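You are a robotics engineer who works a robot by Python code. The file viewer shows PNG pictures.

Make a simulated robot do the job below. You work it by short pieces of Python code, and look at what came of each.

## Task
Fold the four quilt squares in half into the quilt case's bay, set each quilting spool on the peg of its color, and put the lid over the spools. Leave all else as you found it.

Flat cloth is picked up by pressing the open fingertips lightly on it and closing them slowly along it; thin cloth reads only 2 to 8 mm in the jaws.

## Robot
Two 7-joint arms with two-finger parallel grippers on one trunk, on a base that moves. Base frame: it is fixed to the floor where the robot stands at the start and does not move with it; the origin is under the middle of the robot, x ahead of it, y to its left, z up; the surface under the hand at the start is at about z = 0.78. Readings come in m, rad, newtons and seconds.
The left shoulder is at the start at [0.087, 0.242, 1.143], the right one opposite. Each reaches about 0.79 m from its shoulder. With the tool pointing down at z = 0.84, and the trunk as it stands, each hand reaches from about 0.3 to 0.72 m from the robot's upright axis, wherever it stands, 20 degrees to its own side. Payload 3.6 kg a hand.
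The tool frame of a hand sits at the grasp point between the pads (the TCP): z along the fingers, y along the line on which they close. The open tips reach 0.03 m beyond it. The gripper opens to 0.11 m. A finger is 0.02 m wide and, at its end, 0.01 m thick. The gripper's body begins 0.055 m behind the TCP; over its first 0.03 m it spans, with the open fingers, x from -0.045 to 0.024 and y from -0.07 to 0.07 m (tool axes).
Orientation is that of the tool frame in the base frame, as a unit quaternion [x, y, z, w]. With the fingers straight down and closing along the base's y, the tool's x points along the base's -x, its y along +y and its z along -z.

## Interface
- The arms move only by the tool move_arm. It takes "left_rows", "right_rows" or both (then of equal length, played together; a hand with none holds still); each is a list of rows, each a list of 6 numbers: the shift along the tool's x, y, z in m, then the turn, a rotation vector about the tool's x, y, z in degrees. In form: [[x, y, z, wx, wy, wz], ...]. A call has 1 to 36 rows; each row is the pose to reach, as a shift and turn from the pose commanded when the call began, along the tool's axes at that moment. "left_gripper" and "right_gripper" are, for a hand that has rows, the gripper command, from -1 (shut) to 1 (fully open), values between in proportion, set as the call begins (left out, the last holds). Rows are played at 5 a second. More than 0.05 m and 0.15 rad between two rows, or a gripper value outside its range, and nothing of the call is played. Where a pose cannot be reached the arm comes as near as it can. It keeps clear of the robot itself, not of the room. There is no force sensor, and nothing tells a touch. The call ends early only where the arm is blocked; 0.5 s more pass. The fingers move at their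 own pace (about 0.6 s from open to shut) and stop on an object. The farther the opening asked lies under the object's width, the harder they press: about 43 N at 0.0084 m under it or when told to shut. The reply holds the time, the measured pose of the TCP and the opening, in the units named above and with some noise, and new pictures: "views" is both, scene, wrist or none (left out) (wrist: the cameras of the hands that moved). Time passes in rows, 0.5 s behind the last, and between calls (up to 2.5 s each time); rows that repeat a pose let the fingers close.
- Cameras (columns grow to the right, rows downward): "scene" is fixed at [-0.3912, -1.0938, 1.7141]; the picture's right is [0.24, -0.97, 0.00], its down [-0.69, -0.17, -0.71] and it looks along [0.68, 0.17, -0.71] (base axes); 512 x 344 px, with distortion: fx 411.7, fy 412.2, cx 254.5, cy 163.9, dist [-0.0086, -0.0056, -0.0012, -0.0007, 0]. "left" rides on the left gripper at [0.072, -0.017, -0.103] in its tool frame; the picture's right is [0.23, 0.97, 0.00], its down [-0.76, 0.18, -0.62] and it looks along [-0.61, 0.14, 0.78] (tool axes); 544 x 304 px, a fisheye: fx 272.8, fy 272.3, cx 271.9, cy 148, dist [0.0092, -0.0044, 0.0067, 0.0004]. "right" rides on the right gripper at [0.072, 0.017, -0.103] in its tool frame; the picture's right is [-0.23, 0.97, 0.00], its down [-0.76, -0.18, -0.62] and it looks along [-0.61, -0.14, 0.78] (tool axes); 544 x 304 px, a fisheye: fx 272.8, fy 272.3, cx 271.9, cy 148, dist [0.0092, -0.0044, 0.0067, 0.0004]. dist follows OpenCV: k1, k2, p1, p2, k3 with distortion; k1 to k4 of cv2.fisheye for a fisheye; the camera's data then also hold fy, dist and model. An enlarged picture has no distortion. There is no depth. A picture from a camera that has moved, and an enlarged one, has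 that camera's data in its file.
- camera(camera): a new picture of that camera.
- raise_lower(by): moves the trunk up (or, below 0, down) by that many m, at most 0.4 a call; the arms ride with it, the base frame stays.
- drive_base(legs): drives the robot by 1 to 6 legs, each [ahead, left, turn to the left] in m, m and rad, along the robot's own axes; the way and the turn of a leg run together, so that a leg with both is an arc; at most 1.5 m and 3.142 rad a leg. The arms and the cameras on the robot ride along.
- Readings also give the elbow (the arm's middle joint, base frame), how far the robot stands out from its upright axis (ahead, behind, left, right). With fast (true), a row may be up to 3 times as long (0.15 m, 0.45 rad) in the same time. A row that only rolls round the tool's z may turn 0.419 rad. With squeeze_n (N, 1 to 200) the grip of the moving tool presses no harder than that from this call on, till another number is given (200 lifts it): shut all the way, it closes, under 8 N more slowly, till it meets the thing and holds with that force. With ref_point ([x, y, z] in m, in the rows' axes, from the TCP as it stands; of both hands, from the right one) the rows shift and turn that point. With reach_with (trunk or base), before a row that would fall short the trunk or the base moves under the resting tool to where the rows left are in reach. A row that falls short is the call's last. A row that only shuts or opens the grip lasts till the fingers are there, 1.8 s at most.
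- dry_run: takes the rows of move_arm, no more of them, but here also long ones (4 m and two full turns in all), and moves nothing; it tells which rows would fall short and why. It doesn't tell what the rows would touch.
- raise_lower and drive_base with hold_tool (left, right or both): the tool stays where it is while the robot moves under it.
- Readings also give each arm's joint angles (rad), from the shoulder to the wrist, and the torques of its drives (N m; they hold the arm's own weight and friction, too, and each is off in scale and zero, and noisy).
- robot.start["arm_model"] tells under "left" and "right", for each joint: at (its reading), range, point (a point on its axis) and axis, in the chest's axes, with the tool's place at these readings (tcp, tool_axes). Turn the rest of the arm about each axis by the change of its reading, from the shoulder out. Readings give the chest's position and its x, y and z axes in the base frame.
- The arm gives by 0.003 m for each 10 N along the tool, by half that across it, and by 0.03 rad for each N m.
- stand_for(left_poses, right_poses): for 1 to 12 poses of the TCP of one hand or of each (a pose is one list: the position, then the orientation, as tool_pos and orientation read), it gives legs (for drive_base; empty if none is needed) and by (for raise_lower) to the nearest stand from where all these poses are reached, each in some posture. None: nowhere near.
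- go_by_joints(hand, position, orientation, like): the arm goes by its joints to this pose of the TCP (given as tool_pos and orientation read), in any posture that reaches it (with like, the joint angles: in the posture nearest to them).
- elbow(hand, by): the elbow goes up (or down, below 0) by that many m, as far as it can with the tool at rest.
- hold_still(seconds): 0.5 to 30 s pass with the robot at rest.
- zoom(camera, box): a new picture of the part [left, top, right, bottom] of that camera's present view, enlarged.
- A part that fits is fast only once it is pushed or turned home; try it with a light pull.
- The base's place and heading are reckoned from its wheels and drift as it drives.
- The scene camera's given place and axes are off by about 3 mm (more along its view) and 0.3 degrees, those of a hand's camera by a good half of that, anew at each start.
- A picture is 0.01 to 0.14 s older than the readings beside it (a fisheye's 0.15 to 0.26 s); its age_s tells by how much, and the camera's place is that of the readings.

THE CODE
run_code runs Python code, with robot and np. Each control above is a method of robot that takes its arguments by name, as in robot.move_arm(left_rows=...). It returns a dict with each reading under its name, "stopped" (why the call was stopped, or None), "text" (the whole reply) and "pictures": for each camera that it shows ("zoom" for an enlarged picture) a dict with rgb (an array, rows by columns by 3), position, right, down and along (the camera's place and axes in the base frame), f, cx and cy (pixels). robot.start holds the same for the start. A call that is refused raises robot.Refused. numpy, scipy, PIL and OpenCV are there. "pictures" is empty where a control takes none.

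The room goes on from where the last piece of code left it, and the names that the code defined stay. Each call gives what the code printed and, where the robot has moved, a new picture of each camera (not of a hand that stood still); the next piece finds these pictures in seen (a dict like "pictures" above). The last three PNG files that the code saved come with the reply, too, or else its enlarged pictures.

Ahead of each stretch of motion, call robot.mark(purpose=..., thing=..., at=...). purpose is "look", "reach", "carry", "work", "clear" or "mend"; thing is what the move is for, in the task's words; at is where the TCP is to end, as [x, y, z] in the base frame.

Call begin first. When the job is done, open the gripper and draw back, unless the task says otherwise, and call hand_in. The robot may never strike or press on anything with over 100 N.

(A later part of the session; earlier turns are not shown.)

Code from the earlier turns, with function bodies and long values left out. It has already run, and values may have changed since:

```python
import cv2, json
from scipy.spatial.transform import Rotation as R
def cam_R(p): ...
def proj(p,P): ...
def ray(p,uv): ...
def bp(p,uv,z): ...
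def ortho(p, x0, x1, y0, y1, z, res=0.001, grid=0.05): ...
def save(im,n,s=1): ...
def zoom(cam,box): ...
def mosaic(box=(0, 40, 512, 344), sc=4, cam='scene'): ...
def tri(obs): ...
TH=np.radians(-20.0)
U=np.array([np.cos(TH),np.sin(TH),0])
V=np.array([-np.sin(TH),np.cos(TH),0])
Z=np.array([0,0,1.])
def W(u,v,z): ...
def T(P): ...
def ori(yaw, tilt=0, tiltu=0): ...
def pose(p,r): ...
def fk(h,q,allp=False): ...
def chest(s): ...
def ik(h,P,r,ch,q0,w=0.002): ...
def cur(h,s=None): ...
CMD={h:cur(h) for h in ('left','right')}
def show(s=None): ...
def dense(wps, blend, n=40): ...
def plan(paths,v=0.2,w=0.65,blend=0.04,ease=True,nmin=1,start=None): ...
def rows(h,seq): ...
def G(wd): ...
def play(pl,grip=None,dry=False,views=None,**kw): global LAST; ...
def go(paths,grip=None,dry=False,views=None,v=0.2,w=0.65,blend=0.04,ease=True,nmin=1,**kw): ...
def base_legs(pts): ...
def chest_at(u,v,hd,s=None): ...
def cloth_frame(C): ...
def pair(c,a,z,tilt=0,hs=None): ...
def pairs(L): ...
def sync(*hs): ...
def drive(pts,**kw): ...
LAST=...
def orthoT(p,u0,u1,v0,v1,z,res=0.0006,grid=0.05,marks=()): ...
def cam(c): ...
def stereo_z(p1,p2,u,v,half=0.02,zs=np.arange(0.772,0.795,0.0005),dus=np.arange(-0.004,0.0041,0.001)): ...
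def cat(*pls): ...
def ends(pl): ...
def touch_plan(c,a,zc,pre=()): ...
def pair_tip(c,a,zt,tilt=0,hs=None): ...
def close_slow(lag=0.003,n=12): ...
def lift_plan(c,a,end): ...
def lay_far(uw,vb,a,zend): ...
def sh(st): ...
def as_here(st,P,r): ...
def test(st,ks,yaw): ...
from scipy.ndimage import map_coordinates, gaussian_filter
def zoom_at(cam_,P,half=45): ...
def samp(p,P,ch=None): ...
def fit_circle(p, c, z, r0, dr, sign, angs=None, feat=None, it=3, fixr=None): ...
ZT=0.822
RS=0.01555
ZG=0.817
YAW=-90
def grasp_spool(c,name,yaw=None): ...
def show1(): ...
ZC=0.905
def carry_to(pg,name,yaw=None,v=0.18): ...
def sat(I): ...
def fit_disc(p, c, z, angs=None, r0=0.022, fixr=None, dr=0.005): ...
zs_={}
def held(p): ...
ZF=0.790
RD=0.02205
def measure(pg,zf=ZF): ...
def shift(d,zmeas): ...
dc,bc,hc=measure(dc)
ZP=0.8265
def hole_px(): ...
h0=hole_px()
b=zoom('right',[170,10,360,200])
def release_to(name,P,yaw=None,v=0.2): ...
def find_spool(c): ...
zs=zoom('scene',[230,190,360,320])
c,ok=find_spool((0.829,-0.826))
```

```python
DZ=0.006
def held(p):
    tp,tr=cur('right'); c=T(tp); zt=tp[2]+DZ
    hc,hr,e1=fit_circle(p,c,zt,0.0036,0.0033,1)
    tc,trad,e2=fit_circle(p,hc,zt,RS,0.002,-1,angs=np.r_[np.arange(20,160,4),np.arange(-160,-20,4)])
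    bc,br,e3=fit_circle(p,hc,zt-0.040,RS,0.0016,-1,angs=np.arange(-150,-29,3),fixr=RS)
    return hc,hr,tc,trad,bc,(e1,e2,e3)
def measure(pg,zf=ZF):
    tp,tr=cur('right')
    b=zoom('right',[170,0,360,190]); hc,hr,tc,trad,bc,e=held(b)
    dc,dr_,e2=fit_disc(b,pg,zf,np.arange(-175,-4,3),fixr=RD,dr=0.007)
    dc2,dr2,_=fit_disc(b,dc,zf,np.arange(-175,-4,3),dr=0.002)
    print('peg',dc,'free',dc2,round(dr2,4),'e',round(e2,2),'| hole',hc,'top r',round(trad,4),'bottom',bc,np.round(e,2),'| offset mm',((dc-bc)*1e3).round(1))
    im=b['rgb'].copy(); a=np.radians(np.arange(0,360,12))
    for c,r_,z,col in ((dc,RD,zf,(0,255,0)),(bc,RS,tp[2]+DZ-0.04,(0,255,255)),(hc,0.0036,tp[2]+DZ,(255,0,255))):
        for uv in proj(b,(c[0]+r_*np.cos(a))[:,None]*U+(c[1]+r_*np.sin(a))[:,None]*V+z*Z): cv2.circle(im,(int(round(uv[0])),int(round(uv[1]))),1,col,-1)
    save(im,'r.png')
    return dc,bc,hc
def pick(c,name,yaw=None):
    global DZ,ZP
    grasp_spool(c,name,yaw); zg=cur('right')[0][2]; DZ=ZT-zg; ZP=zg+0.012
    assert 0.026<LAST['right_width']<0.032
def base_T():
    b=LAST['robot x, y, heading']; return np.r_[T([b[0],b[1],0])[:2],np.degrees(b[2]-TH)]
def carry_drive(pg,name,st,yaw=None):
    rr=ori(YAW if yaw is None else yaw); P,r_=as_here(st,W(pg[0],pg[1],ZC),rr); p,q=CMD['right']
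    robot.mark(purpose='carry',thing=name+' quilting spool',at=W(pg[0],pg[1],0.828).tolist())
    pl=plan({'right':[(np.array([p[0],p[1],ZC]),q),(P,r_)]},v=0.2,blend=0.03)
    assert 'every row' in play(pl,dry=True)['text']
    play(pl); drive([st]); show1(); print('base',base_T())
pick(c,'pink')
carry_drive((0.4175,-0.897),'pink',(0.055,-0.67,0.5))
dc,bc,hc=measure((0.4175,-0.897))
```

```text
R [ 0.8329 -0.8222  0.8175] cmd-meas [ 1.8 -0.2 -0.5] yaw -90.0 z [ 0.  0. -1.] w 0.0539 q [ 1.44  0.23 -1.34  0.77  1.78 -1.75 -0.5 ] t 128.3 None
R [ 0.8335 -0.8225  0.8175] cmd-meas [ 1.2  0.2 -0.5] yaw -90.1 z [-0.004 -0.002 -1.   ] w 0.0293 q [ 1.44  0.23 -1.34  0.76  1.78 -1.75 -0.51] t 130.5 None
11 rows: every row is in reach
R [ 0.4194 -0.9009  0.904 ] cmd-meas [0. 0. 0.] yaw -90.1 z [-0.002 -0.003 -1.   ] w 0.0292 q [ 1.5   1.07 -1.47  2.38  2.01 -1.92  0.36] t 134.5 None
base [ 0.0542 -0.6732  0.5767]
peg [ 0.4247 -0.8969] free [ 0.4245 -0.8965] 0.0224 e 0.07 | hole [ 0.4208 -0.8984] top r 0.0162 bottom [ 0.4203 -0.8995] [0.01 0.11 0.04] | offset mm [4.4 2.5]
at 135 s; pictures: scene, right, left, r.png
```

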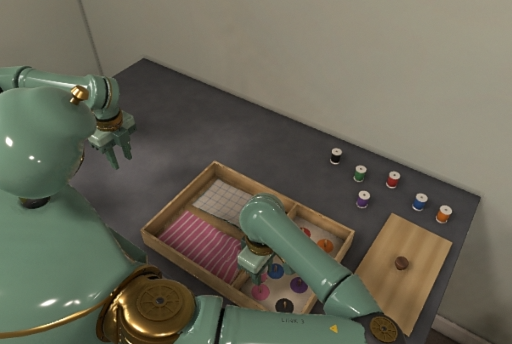

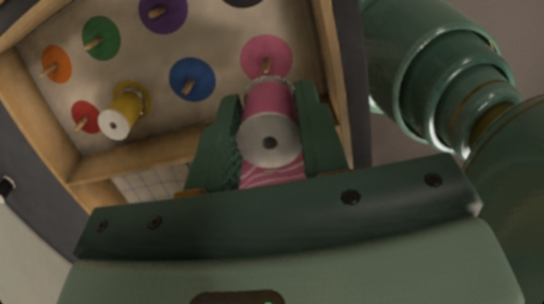

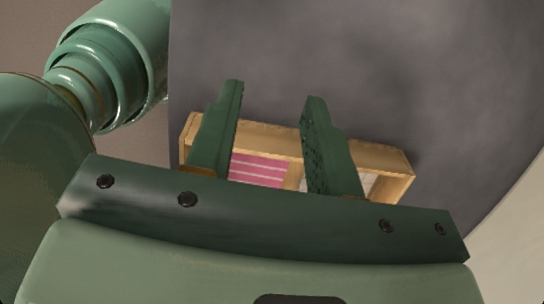

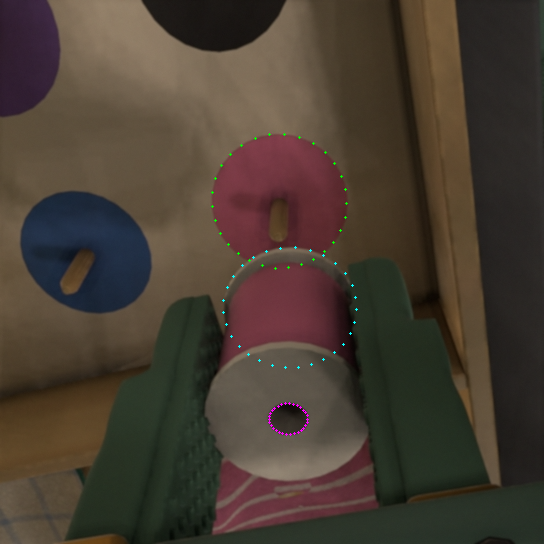

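```python
p0=robot.start['pictures']['right']; tp0,tr0=cur('right',robot.start)
CT_t=tr0.inv().apply(np.array(p0['position'])-tp0); CT_R=tr0.as_matrix().T@cam_R(p0).T
print(CT_t)
def tool_from(p):
    Rt=R.from_matrix(cam_R(p).T@CT_R.T); return np.array(p['position'])-Rt.apply(CT_t),Rt
for i in range(3):
    p=cam('right'); tp,tr=tool_from(p); print(T(tp),T(cur('right')[0]),np.degrees((tr.inv()*cur('right')[1]).as_rotvec()))
b=zoom('right',[215,60,325,170]); print(T(tool_from(b)[0])); save(b['rgb'],'r.png',1.5)
```

```text
[ 0.0728  0.0159 -0.1025]
[ 0.4183 -0.9001  0.906 ] [ 0.4194 -0.9009  0.904 ] [-0.0216  0.1052 -0.0373]
[ 0.4183 -0.9001  0.906 ] [ 0.4194 -0.9009  0.904 ] [-0.0216  0.1052 -0.0373]
[ 0.4183 -0.9001  0.906 ] [ 0.4194 -0.9009  0.904 ] [-0.0216  0.1052 -0.0373]
[ 0.4183 -0.9001  0.906 ]
at 135 s; pictures: r.png
```

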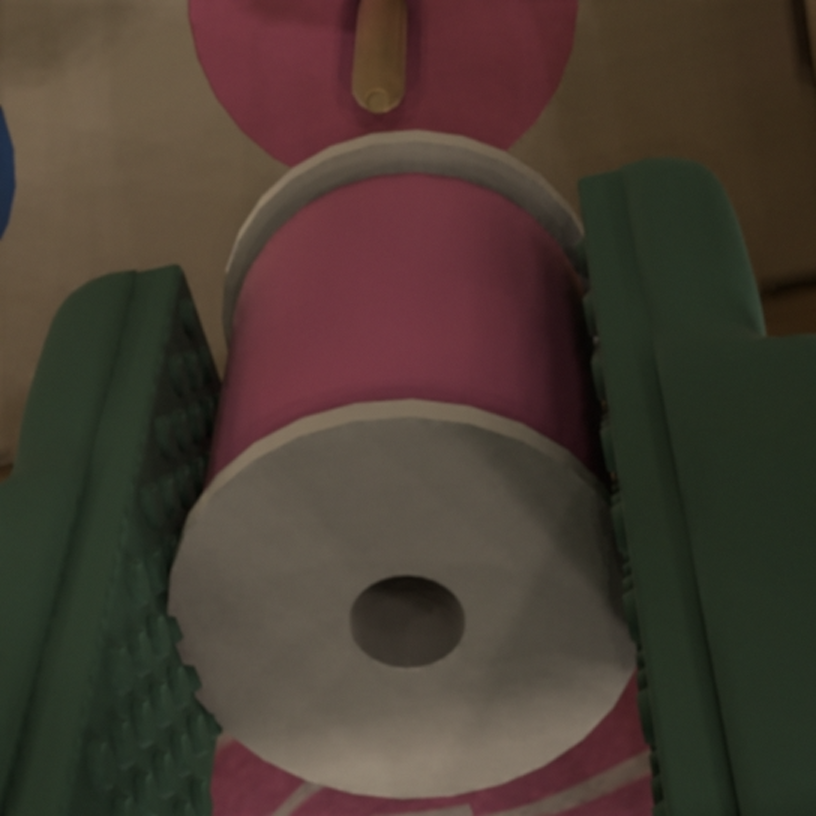

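```python
CT_t=np.array([0.072,0.0167,-0.103])
def tcp(): return tool_from(cam('right'))[0]
DZ=0.005
def held(p):
    tp=tool_from(p)[0]; c=T(tp); zt=tp[2]+DZ
    hc,hr,e1=fit_circle(p,c,zt,0.0036,0.0033,1)
    tc,trad,e2=fit_circle(p,hc,zt,RS,0.002,-1,angs=np.r_[np.arange(20,160,4),np.arange(-160,-20,4)])
    bc,br,e3=fit_circle(p,hc,zt-0.040,RS,0.0016,-1,angs=np.arange(-150,-29,3),fixr=RS)
    return hc,hr,tc,trad,bc,(e1,e2,e3)
def measure(pg,zf=ZF):
    b=zoom('right',[170,0,360,190]); tp=tool_from(b)[0]; hc,hr,tc,trad,bc,e=held(b)
    dc,dr_,e2=fit_disc(b,pg,zf,np.arange(-175,-4,3),fixr=RD,dr=0.007)
    dc2,dr2,_=fit_disc(b,dc,zf,np.arange(-175,-4,3),dr=0.002)
    print('camTCP',T(tp),'cmd-cam',((T(CMD['right'][0])-T(tp))*1e3).round(1),'peg',dc,'free',dc2,round(dr2,4),'e',round(e2,2),'\n   hole',hc,round(hr,5),'top r',round(trad,4),'bottom',bc,np.round(e,2),'| offset mm',((dc-bc)*1e3).round(1))
    im=b['rgb'].copy(); a=np.radians(np.arange(0,360,12))
    for c,r_,z,col in ((dc,RD,zf,(0,255,0)),(bc,RS,tp[2]+DZ-0.04,(0,255,255)),(hc,0.0036,tp[2]+DZ,(255,0,255))):
        for uv in proj(b,(c[0]+r_*np.cos(a))[:,None]*U+(c[1]+r_*np.sin(a))[:,None]*V+z*Z): cv2.circle(im,(int(round(uv[0])),int(round(uv[1]))),1,col,-1)
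    save(im,'r.png')
    return dc,bc,hc
def shift(d,zmeas):
    p,q=CMD['right']; tp=tcp()
    return (p+W(d[0],d[1],zmeas-tp[2]),q)
ZPRE=0.858
dc,bc,hc=measure(dc)
r=go({'right':[shift(dc-bc,ZPRE)]},v=0.09); show1()
dc,bc,hc=measure(dc)
```

```text
camTCP [ 0.4191 -0.9009  0.9055] cmd-cam [ 0.4  0.1 -1.5] peg [ 0.4247 -0.8969] free [ 0.4245 -0.8964] 0.0225 e 0.07 
   hole [ 0.4204 -0.8999] 0.00365 top r 0.0158 bottom [ 0.42   -0.9002] [0.01 0.1  0.05] | offset mm [4.7 3.3]
R [ 0.4222 -0.8958  0.8583] cmd-meas [ 1.8 -1.8 -1.8] yaw -90.1 z [-0.001 -0.004 -1.   ] w 0.0292 q [ 1.37  1.03 -1.5   2.31  1.83 -1.84  0.3 ] t 135.8 None
camTCP [ 0.4223 -0.8962  0.8593] cmd-cam [ 1.8 -1.4 -2.8] peg [ 0.4213 -0.8958] free [ 0.4213 -0.8957] 0.0221 e 0.03 
   hole [ 0.4236 -0.8951] 0.00365 top r 0.0158 bottom [ 0.4231 -0.8955] [0.02 0.1  0.05] | offset mm [-1.8 -0.3]
at 136 s; pictures: scene, right, r.png
```

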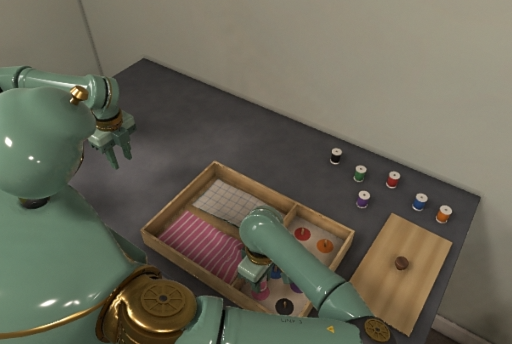

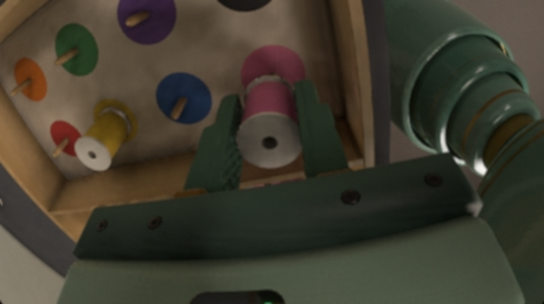

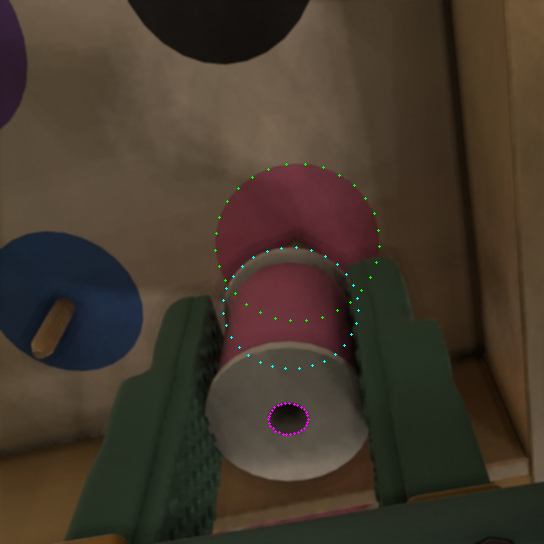

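```python
def insert(d,zp):
    h0=hole_px()
    a=shift(d,0.854); e=shift(d,zp)
    p1=plan({'right':[a]},v=0.015,ease=False,nmin=2); p2=plan({'right':[e]},v=0.04,start=ends(p1))
    r=play(cat(p1,p2)); show1(); h1=hole_px(); print('hole px',h0,h1,'camTCP',T(tcp()),LAST['right_joint torques'])
    b=zoom('right',[170,0,360,190]); save(b['rgb'],'r.png')
    return np.linalg.norm(h1-h0)
def hole_px():
    b=zoom('right',[230,100,310,180]); tp=tool_from(b)[0]
    hc,hr,e=fit_circle(b,T(tp),tp[2]+DZ,0.0036,0.0033,1); return proj(b,W(*hc,tp[2]+DZ)).round(1)
insert(dc-bc,0.829)
```

```text
R [ 0.4207 -0.8976  0.8297] cmd-meas [ 1.6 -0.3 -3.5] yaw -90.0 z [-0.001 -0.004 -1.   ] w 0.0293 q [ 1.29  1.02 -1.51  2.28  1.72 -1.78  0.26] t 137.3 None
hole px [270.2 295.1] [315.6 271.4] camTCP [ 0.4196 -0.8985  0.8296] [9.6, 2.15, 4.74, 1.2, -0.53, 0.82, -0.03]
at 137 s; pictures: scene, right, r.png
```

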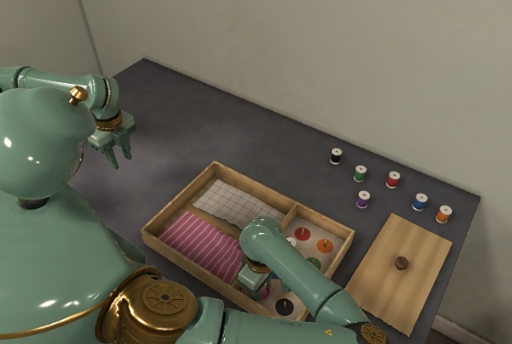

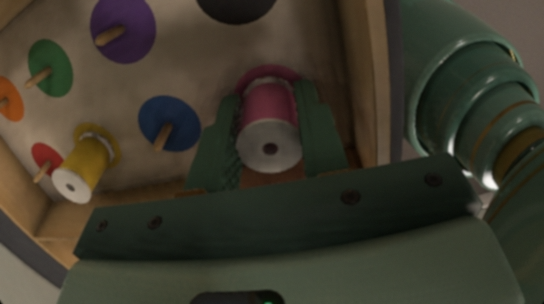

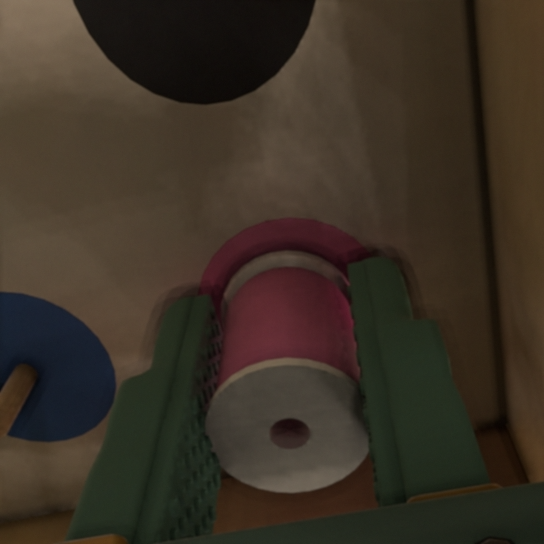

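```python
def seated(c,name=''):
    p=zoom_at('right',W(*c,0.82),45)
    c1,_,_=fit_circle(p,c,0.833,RS,0.006,-1)
    out=[]
    for z in (0.830,0.833,0.836):
        hc,hr,e=fit_circle(p,c1,z,0.0036,0.003,1); tc,tr,e2=fit_circle(p,hc,z,RS,0.002,-1); out.append((z,hc.round(4),round(tr,5),round(e2,2)))
    print(name,out); return p
full=cam('right')
pb=zoom_at('right',W(0.489,-0.894,0.79)); cb=fit_disc(pb,(0.489,-0.894),0.79); print('blue',cb)
pk=zoom_at('right',W(0.49,-0.962,0.79)); print('purple',fit_disc(pk,(0.49,-0.962),0.79,np.arange(-30,200,4)))
p=seated((0.557,-0.892),'yellow'); save(p['rgb'],'y.png')
b=zoom('right',[200,50,340,190]); tp=tool_from(b)[0]
for z in (0.832,0.835,0.838):
    hc,hr,e=fit_circle(b,T(bp(b,(272,380),z)),z,0.0036,0.002,1); print(z,hc,hr,fit_circle(b,hc,z,RS,0.002,-1,angs=np.arange(20,160,4))[1], fit_circle(b,hc,z-0.04,RS,0.002,-1,angs=np.arange(-150,-29,3),fixr=RS)[0])
print(fit_disc(b,(0.421,-0.896),0.79,np.arange(-150,-29,3),fixr=RD))
save(b['rgb'],'r.png')
```

```text
blue (array([ 0.4903, -0.8939]), np.float64(0.022494289259125562), np.float64(0.04955237696485995))
purple (array([ 0.492 , -0.9635]), np.float64(0.022589335798263034), np.float64(0.048581079260416604))
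yellow [(0.83, array([ 0.5584, -0.8921]), np.float64(0.01604), np.float64(0.06)), (0.833, array([ 0.5604, -0.891 ]), np.float64(0.01595), np.float64(0.05)), (0.836, array([ 0.5556, -0.8934]), np.float64(0.01548), np.float64(0.05))]
0.832 [ 0.4219 -0.892 ] 0.00381716023577206 0.016504105168914176 [ 0.4224 -0.8914]
0.835 [ 0.4213 -0.8943] 0.0037014892223616196 0.015996404965246805 [ 0.4209 -0.8974]
0.838 [ 0.4207 -0.8966] 0.0035869539399821988 0.015516132727614802 [ 0.4205 -0.8986]
(array([ 0.423 , -0.8933]), 0.02205, np.float64(0.576253181774164))
at 137 s; pictures: y.png, r.png
```

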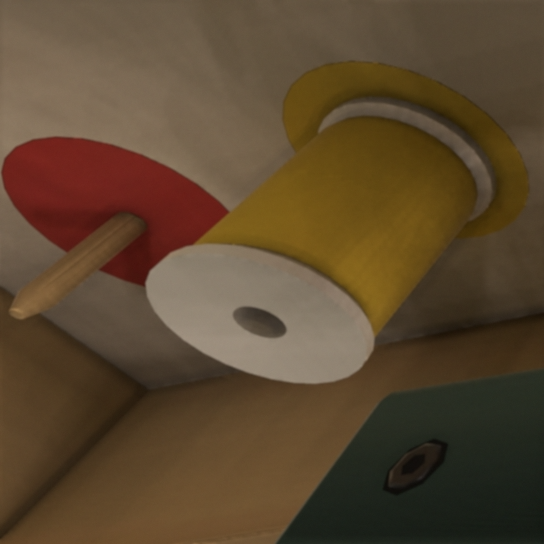

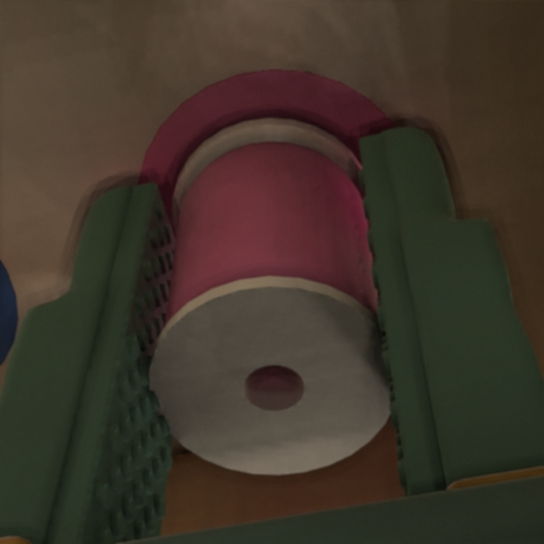

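```python
def measure(pg):
    b=zoom('right',[170,0,360,190]); tp=tool_from(b)[0]; zc=b['position'][2]
    zt=tp[2]+0.005; hc=T(tp)
    for i in range(2):
        hc,hr,e1=fit_circle(b,hc,zt,0.0036,0.0033 if i==0 else 0.002,1)
        _,_,_=0,0,0
        angs=np.radians(np.arange(25,156,3)); rs=np.arange(0.0135,0.018,0.00005)
        I=samp(b,(hc[0]+np.cos(angs)[:,None]*rs)[...,None]*U+(hc[1]+np.sin(angs)[:,None]*rs)[...,None]*V+zt*Z)
        gI=np.linalg.norm(gaussian_filter(I,(0,3,0),order=(0,1,0),mode='nearest'),axis=-1); rt=np.median(rs[gI.argmax(1)])
        zn=zc-(zc-zt)*RT/rt; hc=T(bp(b,proj(b,W(*hc,zt)),zn))[:2]; zt=zn
    bc,br,e3=fit_circle(b,hc,zt-0.040,RS,0.0016,-1,angs=np.arange(-150,-29,3),fixr=RS)
    zf=0.7915
    dc,_,e2=fit_disc(b,pg,zf,np.arange(-175,-4,3),fixr=RD,dr=0.007)
    dc2,dr2,e2=fit_disc(b,dc,zf,np.arange(-185,6,3),dr=0.002)
    zn=zc-(zc-zf)*RD/dr2; dc2=T(bp(b,proj(b,W(*dc2,zf)),zn))[:2]
    gap=zt-0.0425-zn
    print('camTCP',T(tp),'cmd-cam',((T(CMD['right'][0])-T(tp))*1e3).round(1),'peg',dc2,'(fixed z',dc,') zf %.4f e %.2f'%(zn,e2),'\n   hole',hc,'dz %.4f'%(zt-tp[2]),'bottom',bc,'e %.2f %.2f'%(e1,e3),'| offset mm',((dc2-bc)*1e3).round(1),'gap %.4f'%gap)
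    im=b['rgb'].copy(); a=np.radians(np.arange(0,360,12))
    for c,r_,z,col in ((dc2,RD,zn,(0,255,0)),(bc,RS,zt-0.04,(0,255,255)),(hc,0.0036,zt,(255,0,255)),(hc,RT,zt,(255,0,255))):
        for uv in proj(b,(c[0]+r_*np.cos(a))[:,None]*U+(c[1]+r_*np.sin(a))[:,None]*V+z*Z): cv2.circle(im,(int(round(uv[0])),int(round(uv[1]))),1,col,-1)
    save(im,'r.png')
    return dict(peg=dc2,d=dc2-bc,gap=gap,dz=zt-tp[2],tilt=np.linalg.norm(hc-bc),zf=zn,e=e2)
RT=0.0155
def rel(d,dz):
    p,q=CMD['right']; return (p+W(d[0],d[1],dz),q)
def approach(m): 
    go({'right':[rel(m['d'],0.031-m['gap'])]},v=0.09,nmin=3); show1()
def insert(m):
    a=rel(m['d'],min(0,0.028-m['gap'])); e=rel(m['d'],0.001-m['gap'])
    p1=plan({'right':[a]},v=0.015,ease=False,nmin=2); p2=plan({'right':[e]},v=0.04,start=ends(p1))
    h0=cam('right')['rgb'][115:170,240:300].astype(np.float32).mean(-1)
    r=play(cat(p1,p2)); show1()
    h1=cam('right')['rgb'][115:170,240:300].astype(np.float32).mean(-1)
    sft=cv2.phaseCorrelate(h0,h1,cv2.createHanningWindow(h0.shape[::-1],cv2.CV_32F))[0]
    print('slip px',np.round(sft,1),LAST['right_joint torques'])
    b=zoom('right',[170,0,360,190]); save(b['rgb'],'i.png')
    return np.hypot(*sft)
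def release_drive(name,nxt,c,st,yaw=None):
    rr=ori(YAW if yaw is None else yaw); P,r_=as_here(st,W(c[0],c[1],0.90),rr); p,q=CMD['right']
    robot.mark(purpose='clear',thing=name+' quilting spool',at=P.tolist())
    p0={'right':[(p+[0,0,0.001],q)]*2}
    pl=cat(p0,plan({'right':[(np.array([p[0],p[1],ZC]),q),(P,r_)]},v=0.2,blend=0.028,start=ends(p0)))
    assert 'every row' in play(pl,dry=True)['text']
    play(pl,grip=G(0.041),squeeze_n=200)
    robot.mark(purpose='reach',thing=nxt+' quilting spool',at=W(c[0],c[1],ZG).tolist())
    drive([st]); show1(); print('base',base_T())
release_drive('pink','black',(0.940,-0.826),(0.222,-0.62,20),yaw=-80)
c,ok=find_spool((0.940,-0.826)); print(ok)
zs=zoom('scene',[230,190,360,320]); save(zs['rgb'],'s.png',1.5)
```

```text
14 rows: every row is in reach
R [ 0.9373 -0.8205  0.9033] cmd-meas [0. 0. 0.] yaw -79.5 z [ 0.002 -0.004 -1.   ] w 0.0409 q [ 1.51  0.83 -1.26  1.    1.99 -1.93 -0.62] t 143.5 None
base [ 0.2209 -0.6203 20.3438]
spool guess [ 0.94  -0.826] hole [ 0.9394 -0.8234] 0.0037 top [ 0.9394 -0.8236] 0.0157 0.0 0.1
True
at 143 s; pictures: scene, right, left, s.png
```

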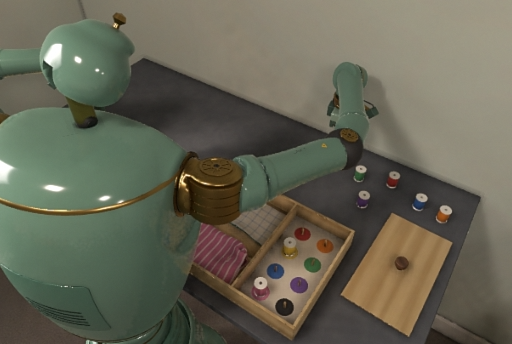

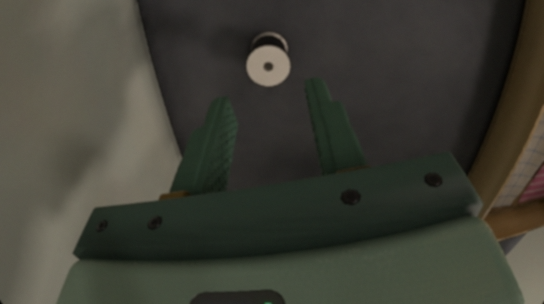

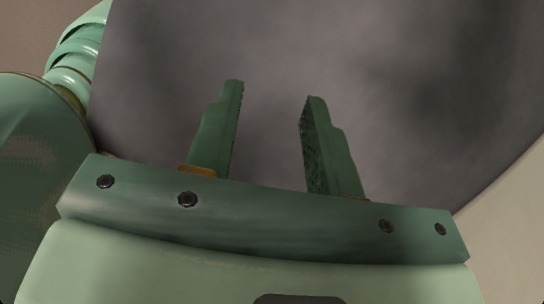

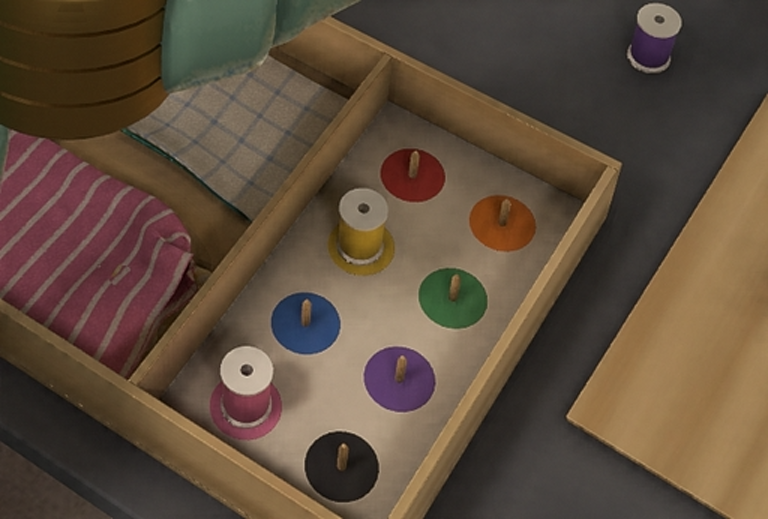

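```python
def pick(c,name,yaw=None):
    grasp_spool(c,name,yaw); assert 0.026<LAST['right_width']<0.032
pick(c,'black',-80)
carry_drive((0.423,-0.964),'black',(0.06,-0.80,5),yaw=-90)
m=measure((0.423,-0.964))
```

```text
R [ 0.942  -0.8221  0.8172] cmd-meas [-2.5 -1.3 -0.2] yaw -80.0 z [-0.002 -0.003 -1.   ] w 0.054 q [ 1.37  0.74 -1.24  0.84  1.84 -1.71 -0.8 ] t 144.8 None
R [ 0.9415 -0.8222  0.8174] cmd-meas [-2.  -1.2 -0.4] yaw -80.0 z [ 0.  0. -1.] w 0.0297 q [ 1.36  0.74 -1.24  0.85  1.84 -1.71 -0.8 ] t 146.8 None
13 rows: every row is in reach
R [ 0.4264 -0.9635  0.9064] cmd-meas [0. 0. 0.] yaw -90.4 z [ 0.002 -0.001 -1.   ] w 0.0297 q [ 1.51  0.95 -1.49  2.42  2.01 -1.95  0.61] t 152.6 None
base [ 0.0616 -0.7986  4.5874]
camTCP [ 0.4248 -0.9653  0.9046] cmd-cam [1.7 1.8 1.8] peg [ 0.4208 -0.9658] (fixed z [ 0.4206 -0.9663] ) zf 0.7892 e 0.05 
   hole [ 0.4262 -0.9654] dz 0.0044 bottom [ 0.426  -0.9661] e 0.00 0.04 | offset mm [-5.2  0.3] gap 0.0772
at 153 s; pictures: scene, right, left, r.png
```

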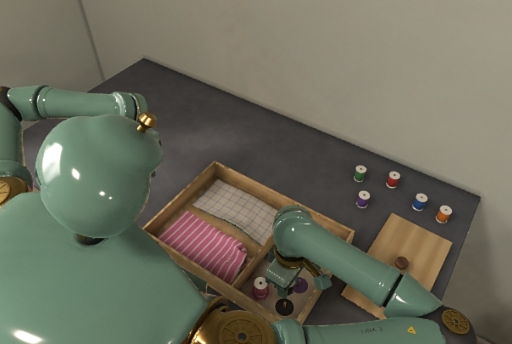

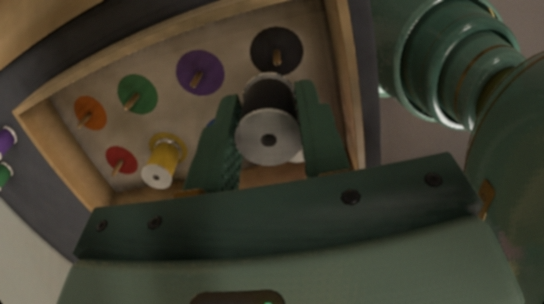

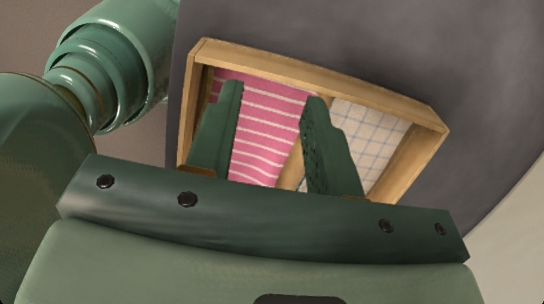

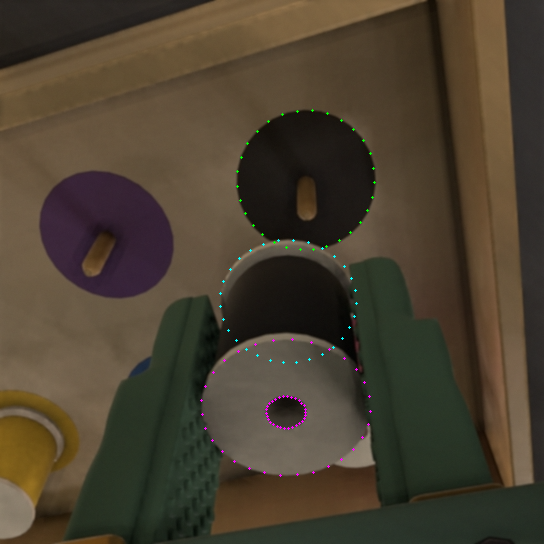

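```python
def good(m): return np.linalg.norm(m['d'])<0.004 and m['tilt']<0.0015 and 0.026<m['gap']<0.04 and m['e']<0.25
approach(m); m=measure(m['peg'])
if good(m): insert(m)
```

```text
R [ 0.4211 -0.9634  0.8605] cmd-meas [ 0.2  0.3 -0.3] yaw -90.4 z [ 0.002 -0.001 -1.   ] w 0.0297 q [ 1.37  0.94 -1.53  2.39  1.82 -1.88  0.57] t 154.3 None
camTCP [ 0.4206 -0.9632  0.8607] cmd-cam [ 0.6  0.1 -0.6] peg [ 0.4225 -0.9644] (fixed z [ 0.4226 -0.9641] ) zf 0.7927 e 0.05 
   hole [ 0.4221 -0.963 ] dz 0.0040 bottom [ 0.4219 -0.9639] e 0.00 0.04 | offset mm [ 0.5 -0.4] gap 0.0296
R [ 0.4209 -0.9634  0.8321] cmd-meas [ 0.9 -0.1 -0.5] yaw -90.4 z [ 0.002 -0.001 -1.   ] w 0.0297 q [ 1.29  0.93 -1.54  2.35  1.71 -1.84  0.53] t 156.0 None
slip px [0.2 0.2] [10.4, 2.85, 4.12, 3.24, 0.45, 0.47, 0.03]
at 156 s; pictures: scene, right, r.png, i.png
```

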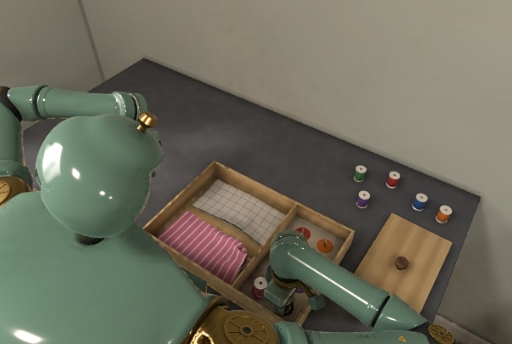

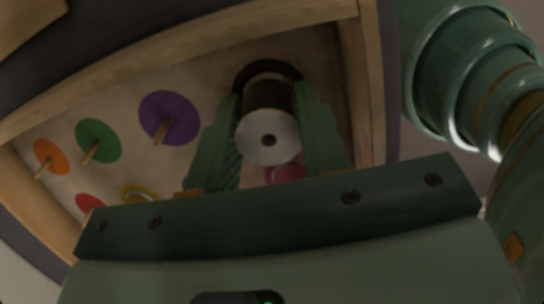

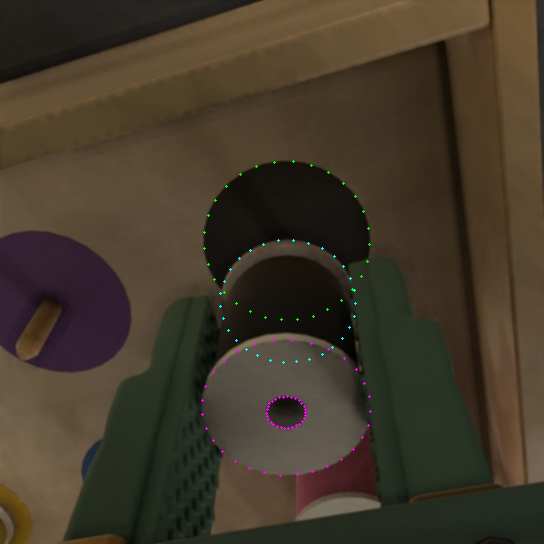

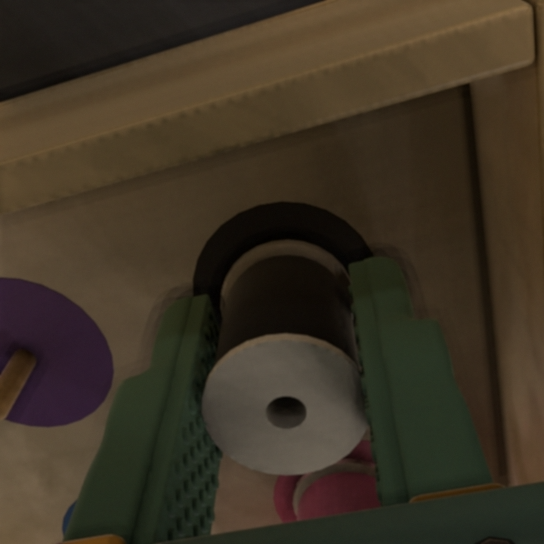

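```python
release_drive('black','red',(0.947,-1.013),(0.222,-0.875,21),yaw=-85)
c,ok=find_spool((0.947,-1.013)); print(ok)
cg,okg=find_spool((0.914,-0.920))
```

```text
14 rows: every row is in reach
R [ 0.9467 -1.0105  0.9012] cmd-meas [0. 0. 0.] yaw -84.4 z [-0.003  0.007 -1.   ] w 0.0408 q [ 1.52  0.72 -1.27  0.96  1.97 -1.93 -0.45] t 161.8 None
base [ 0.2247 -0.8732 21.7762]
spool guess [ 0.947 -1.013] hole [ 0.9486 -1.0105] 0.0037 top [ 0.9485 -1.0108] 0.0157 0.0 0.11
True
spool guess [ 0.914 -0.92 ] hole [ 0.9147 -0.9187] 0.0016 top [ 0.913  -0.9176] 0.0156 0.21 0.07
at 162 s; pictures: scene, right, left, 295_zoom.png, 297_zoom.png
```

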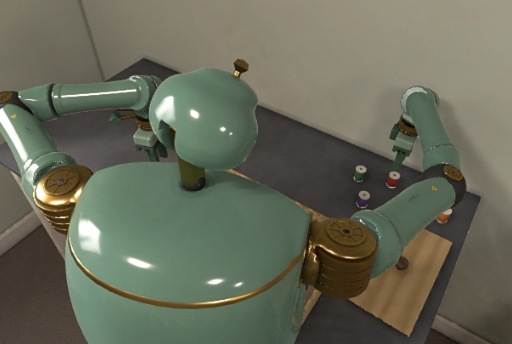

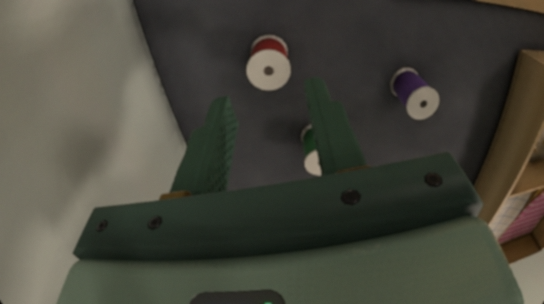

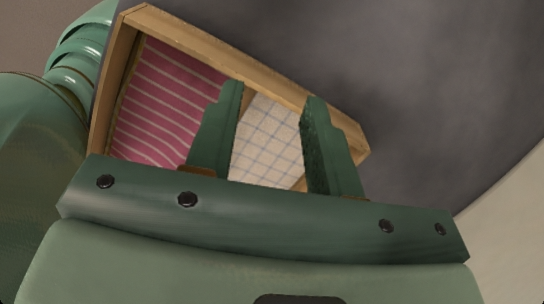

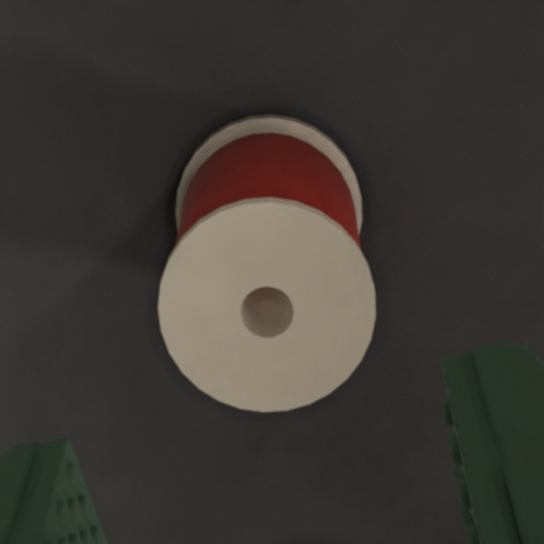

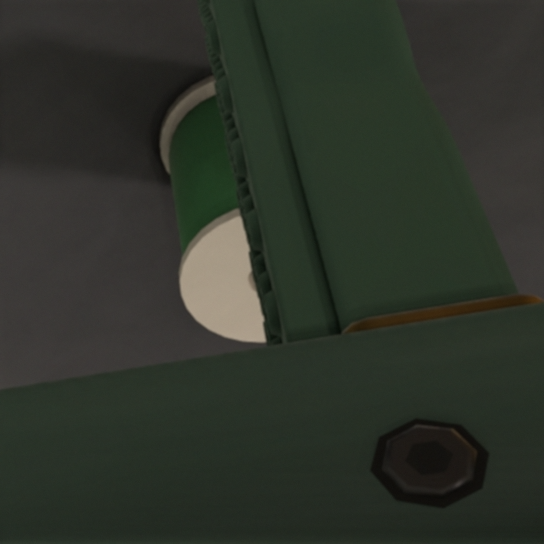

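```python
ZH=0.864
pick(c,'red',-85)
carry_to((0.627,-0.889),'red',yaw=-88,v=0.2)
m=measure((0.627,-0.889))
if good(m) and np.linalg.norm(m['d'])<0.003: insert(m)
```

```text
R [ 0.9488 -1.011   0.8161] cmd-meas [-0.2  0.4  0.9] yaw -85.0 z [ 0.003 -0.002 -1.   ] w 0.0538 q [ 1.39  0.64 -1.25  0.82  1.82 -1.72 -0.61] t 163.1 None
R [ 0.9498 -1.0094  0.8157] cmd-meas [-1.3 -1.1  1.3] yaw -84.9 z [-0.    -0.004 -1.   ] w 0.0301 q [ 1.39  0.64 -1.25  0.82  1.82 -1.72 -0.61] t 165.1 None
R [ 0.6272 -0.8902  0.8597] cmd-meas [-0.2  1.2  4.3] yaw -88.0 z [ 0.002 -0.001 -1.   ] w 0.0299 q [ 1.43  0.8  -1.57  2.27  1.84 -1.87  0.83] t 168.5 None
camTCP [ 0.6258 -0.8922  0.8576] cmd-cam [1.2 3.2 6.4] peg [ 0.6233 -0.8911] (fixed z [ 0.6233 -0.8908] ) zf 0.7926 e 0.05 
   hole [ 0.6272 -0.8922] dz 0.0047 bottom [ 0.6272 -0.8929] e 0.00 0.05 | offset mm [-3.9  1.8] gap 0.0272
at 169 s; pictures: scene, right, r.png
```

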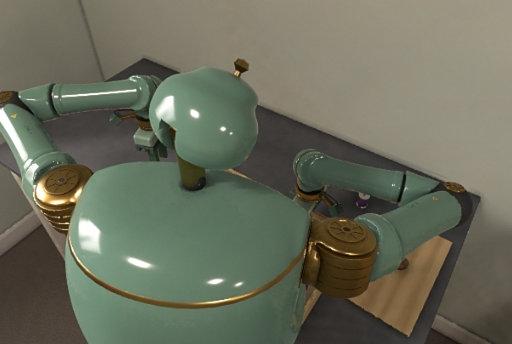

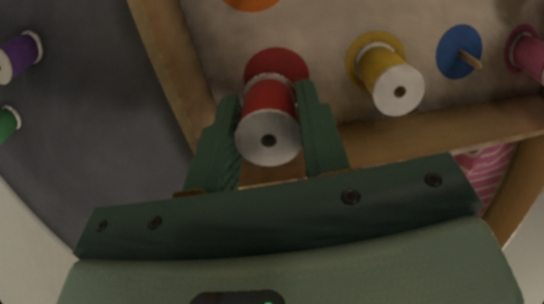

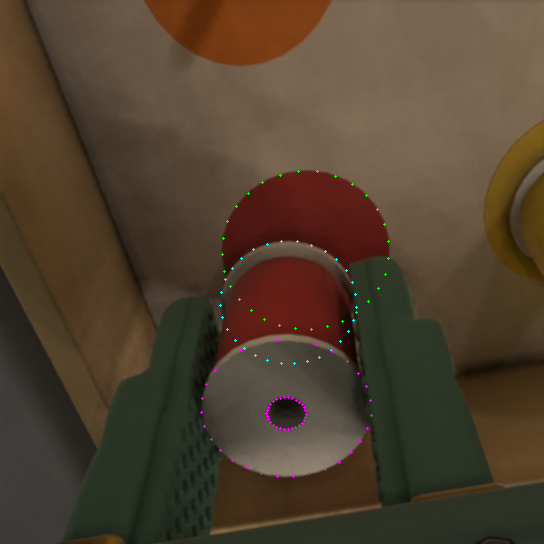

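```python
def insert(m):
    a=rel(m['d'],np.clip(0.0285-m['gap'],-0.02,0.001)); e=rel(m['d'],0.001-m['gap'])
    p1=plan({'right':[a]},v=0.02,ease=False,nmin=3 if np.linalg.norm(m['d'])>0.003 else 2); p2=plan({'right':[e]},v=0.04,start=ends(p1))
    h0=cam('right')['rgb'][115:170,240:300].astype(np.float32).mean(-1)
    r=play(cat(p1,p2)); show1()
    h1=cam('right')['rgb'][115:170,240:300].astype(np.float32).mean(-1)
    sft=cv2.phaseCorrelate(h0,h1,cv2.createHanningWindow(h0.shape[::-1],cv2.CV_32F))[0]
    print('slip px',np.round(sft,1),LAST['right_joint torques'])
    b=zoom('right',[170,0,360,190]); save(b['rgb'],'i.png')
    return np.hypot(*sft)
insert(m)
```

```text
R [ 0.623  -0.8882  0.8363] cmd-meas [0.2 1.  1.5] yaw -87.7 z [ 0.001 -0.006 -1.   ] w 0.0298 q [ 1.38  0.78 -1.59  2.24  1.76 -1.84  0.82] t 170.6 None
slip px [0.2 3.5] [13.44, -0.24, 6.33, 1.11, -0.98, 0.49, -0.05]
at 171 s; pictures: scene, right, i.png
```

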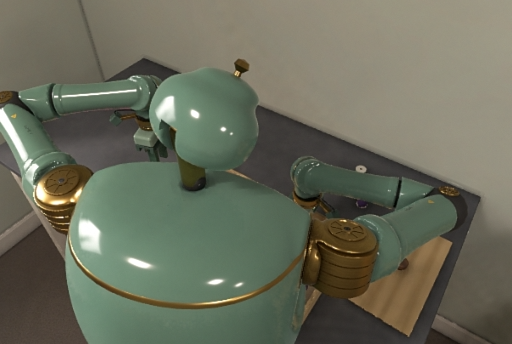

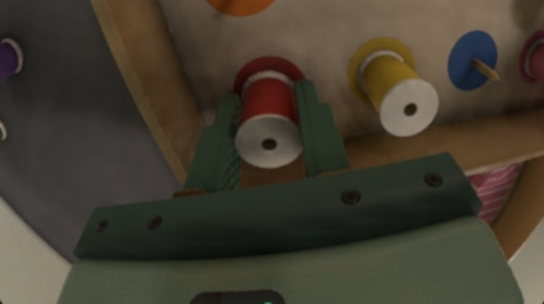

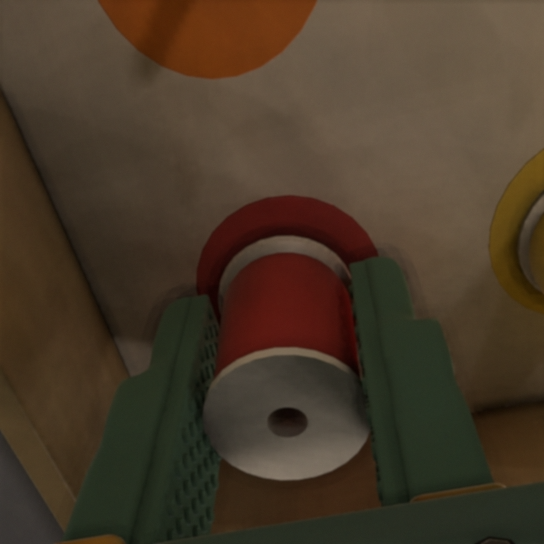

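```python
m=measure((0.6233,-0.8905))
```

```text
camTCP [ 0.6234 -0.8896  0.8353] cmd-cam [-0.2  2.4  2.5] peg [ 0.6242 -0.8919] (fixed z [ 0.6243 -0.8911] ) zf 0.7949 e 0.05 
   hole [ 0.6258 -0.8834] dz -0.0007 bottom [ 0.6265 -0.8837] e 0.10 0.28 | offset mm [-2.3 -8.2] gap -0.0027
at 171 s; pictures: r.png
```

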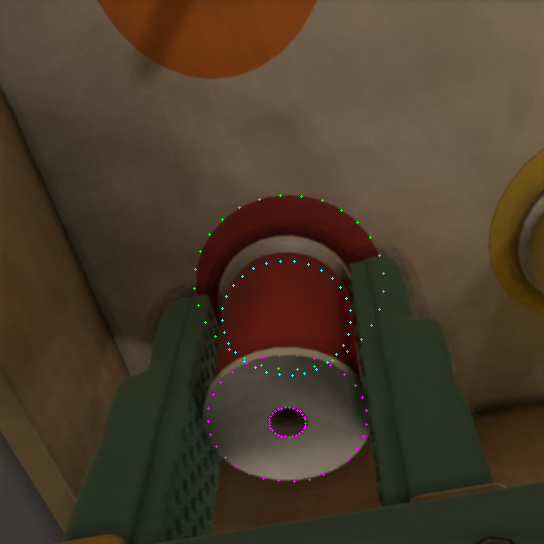

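```python
release_to('red',W(0.905,-1.178,0.90),yaw=-90)
robot.mark(purpose='reach',thing='orange quilting spool',at=W(0.905,-1.178,ZG).tolist())
c,ok=find_spool((0.905,-1.178)); print(ok)
r=robot.dry_run(right_rows=rows('right',[(W(*c,0.817),ori(-90)),(W(*c,0.905),ori(-90)),(W(0.6254,-0.9594,0.905),ori(-90)),(W(0.6254,-0.9594,0.83),ori(-90))])); print(r['text'])
```

```text
R [ 0.9072 -1.1766  0.9017] cmd-meas [-2.2 -1.4 -1.7] yaw -90.0 z [-0.002  0.004 -1.   ] w 0.041 q [ 1.44  1.15 -1.27  1.21  2.04 -1.87 -0.56] t 174.3 None
spool guess [ 0.905 -1.178] hole [ 0.9104 -1.1805] 0.0037 top [ 0.9104 -1.1807] 0.0156 0.0 0.1
True
every row is in reach
at 174 s; pictures: scene, right, 312_zoom.png
```

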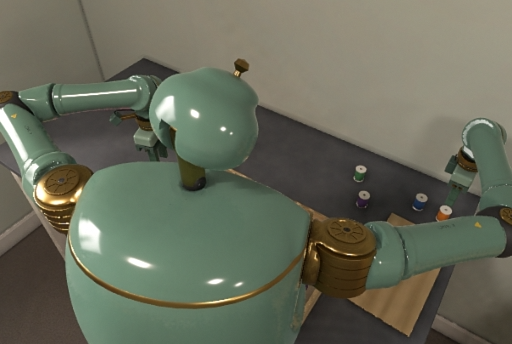

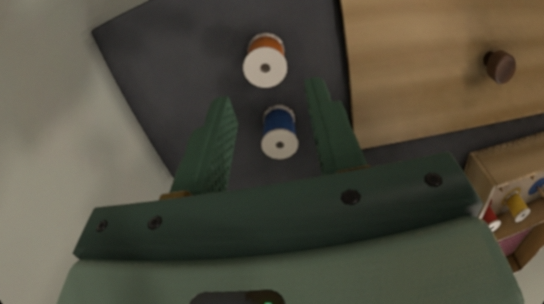

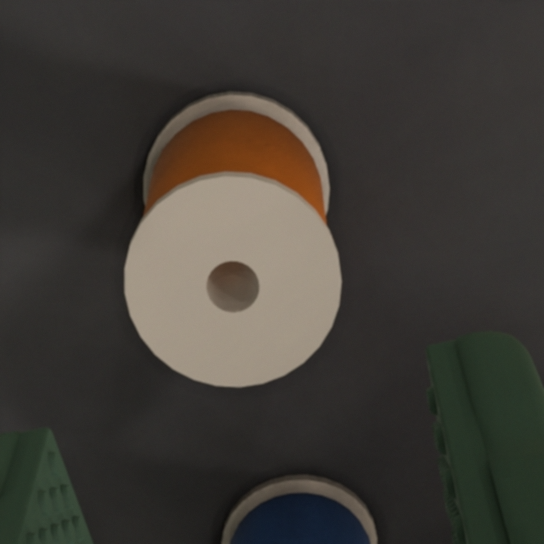

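```python
kn=zoom('right',[460,30,544,114]); save(kn['rgb'],'k.png'); lidview1=cam('right')
cb,_=find_spool((0.913,-1.11))
ZH=0.868
pick(c,'orange',-90)
carry_to((0.6254,-0.9594),'orange',yaw=-90,v=0.2)
m=measure((0.6254,-0.9594))
if np.linalg.norm(m['d'])>0.0025 and m['tilt']<0.0015:
    approach(m); m=measure(m['peg'])
if good(m): insert(m)
```

```text
spool guess [ 0.913 -1.11 ] hole [ 0.915  -1.1105] 0.0037 top [ 0.9149 -1.1112] 0.0159 0.01 0.16
R [ 0.9105 -1.178   0.818 ] cmd-meas [-0.1 -2.5 -1. ] yaw -90.0 z [ 0.001 -0.006 -1.   ] w 0.0537 q [ 1.28  1.06 -1.26  1.07  1.91 -1.63 -0.72] t 175.7 None
R [ 0.9122 -1.1792  0.8171] cmd-meas [-1.8 -1.3 -0.1] yaw -90.0 z [ 0.005 -0.003 -1.   ] w 0.0289 q [ 1.28  1.06 -1.26  1.07  1.91 -1.63 -0.72] t 177.9 None
R [ 0.6271 -0.9593  0.8635] cmd-meas [-1.7 -0.1  4.5] yaw -90.0 z [ 0.005 -0.003 -1.   ] w 0.0289 q [ 1.33  1.05 -1.48  2.4   1.82 -1.87  0.74] t 181.1 None
camTCP [ 0.627  -0.9602  0.8627] cmd-cam [-1.6  0.8  5.3] peg [ 0.6263 -0.9579] (fixed z [ 0.6261 -0.9587] ) zf 0.7885 e 0.05 
   hole [ 0.6284 -0.959 ] dz 0.0037 bottom [ 0.6285 -0.96  ] e 0.00 0.04 | offset mm [-2.2  2. ] gap 0.0354
R [ 0.6246 -0.9565  0.8611] cmd-meas [-1.4 -0.9  2.5] yaw -90.0 z [ 0.005 -0.003 -1.   ] w 0.0289 q [ 1.36  1.04 -1.51  2.41  1.81 -1.86  0.76] t 182.0 None
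camTCP [ 0.6228 -0.9568  0.8622] cmd-cam [ 0.4 -0.5  1.4] peg [ 0.6244 -0.9563] (fixed z [ 0.6244 -0.9561] ) zf 0.7923 e 0.05 
   hole [ 0.6243 -0.9557] dz 0.0037 bottom [ 0.6243 -0.9566] e 0.00 0.05 | offset mm [0.1 0.3] gap 0.0312
R [ 0.6254 -0.9572  0.8326] cmd-meas [-2.1  0.2  0.8] yaw -90.0 z [ 0.007 -0.005 -1.   ] w 0.0289 q [ 1.28  1.03 -1.53  2.36  1.7  -1.8   0.71] t 183.7 None
slip px [-0.1 -0. ] [8.35, 0.18, 3.71, 2.47, 0.16, 1.27, 0.02]
at 184 s; pictures: scene, right, k.png, r.png, i.png
```

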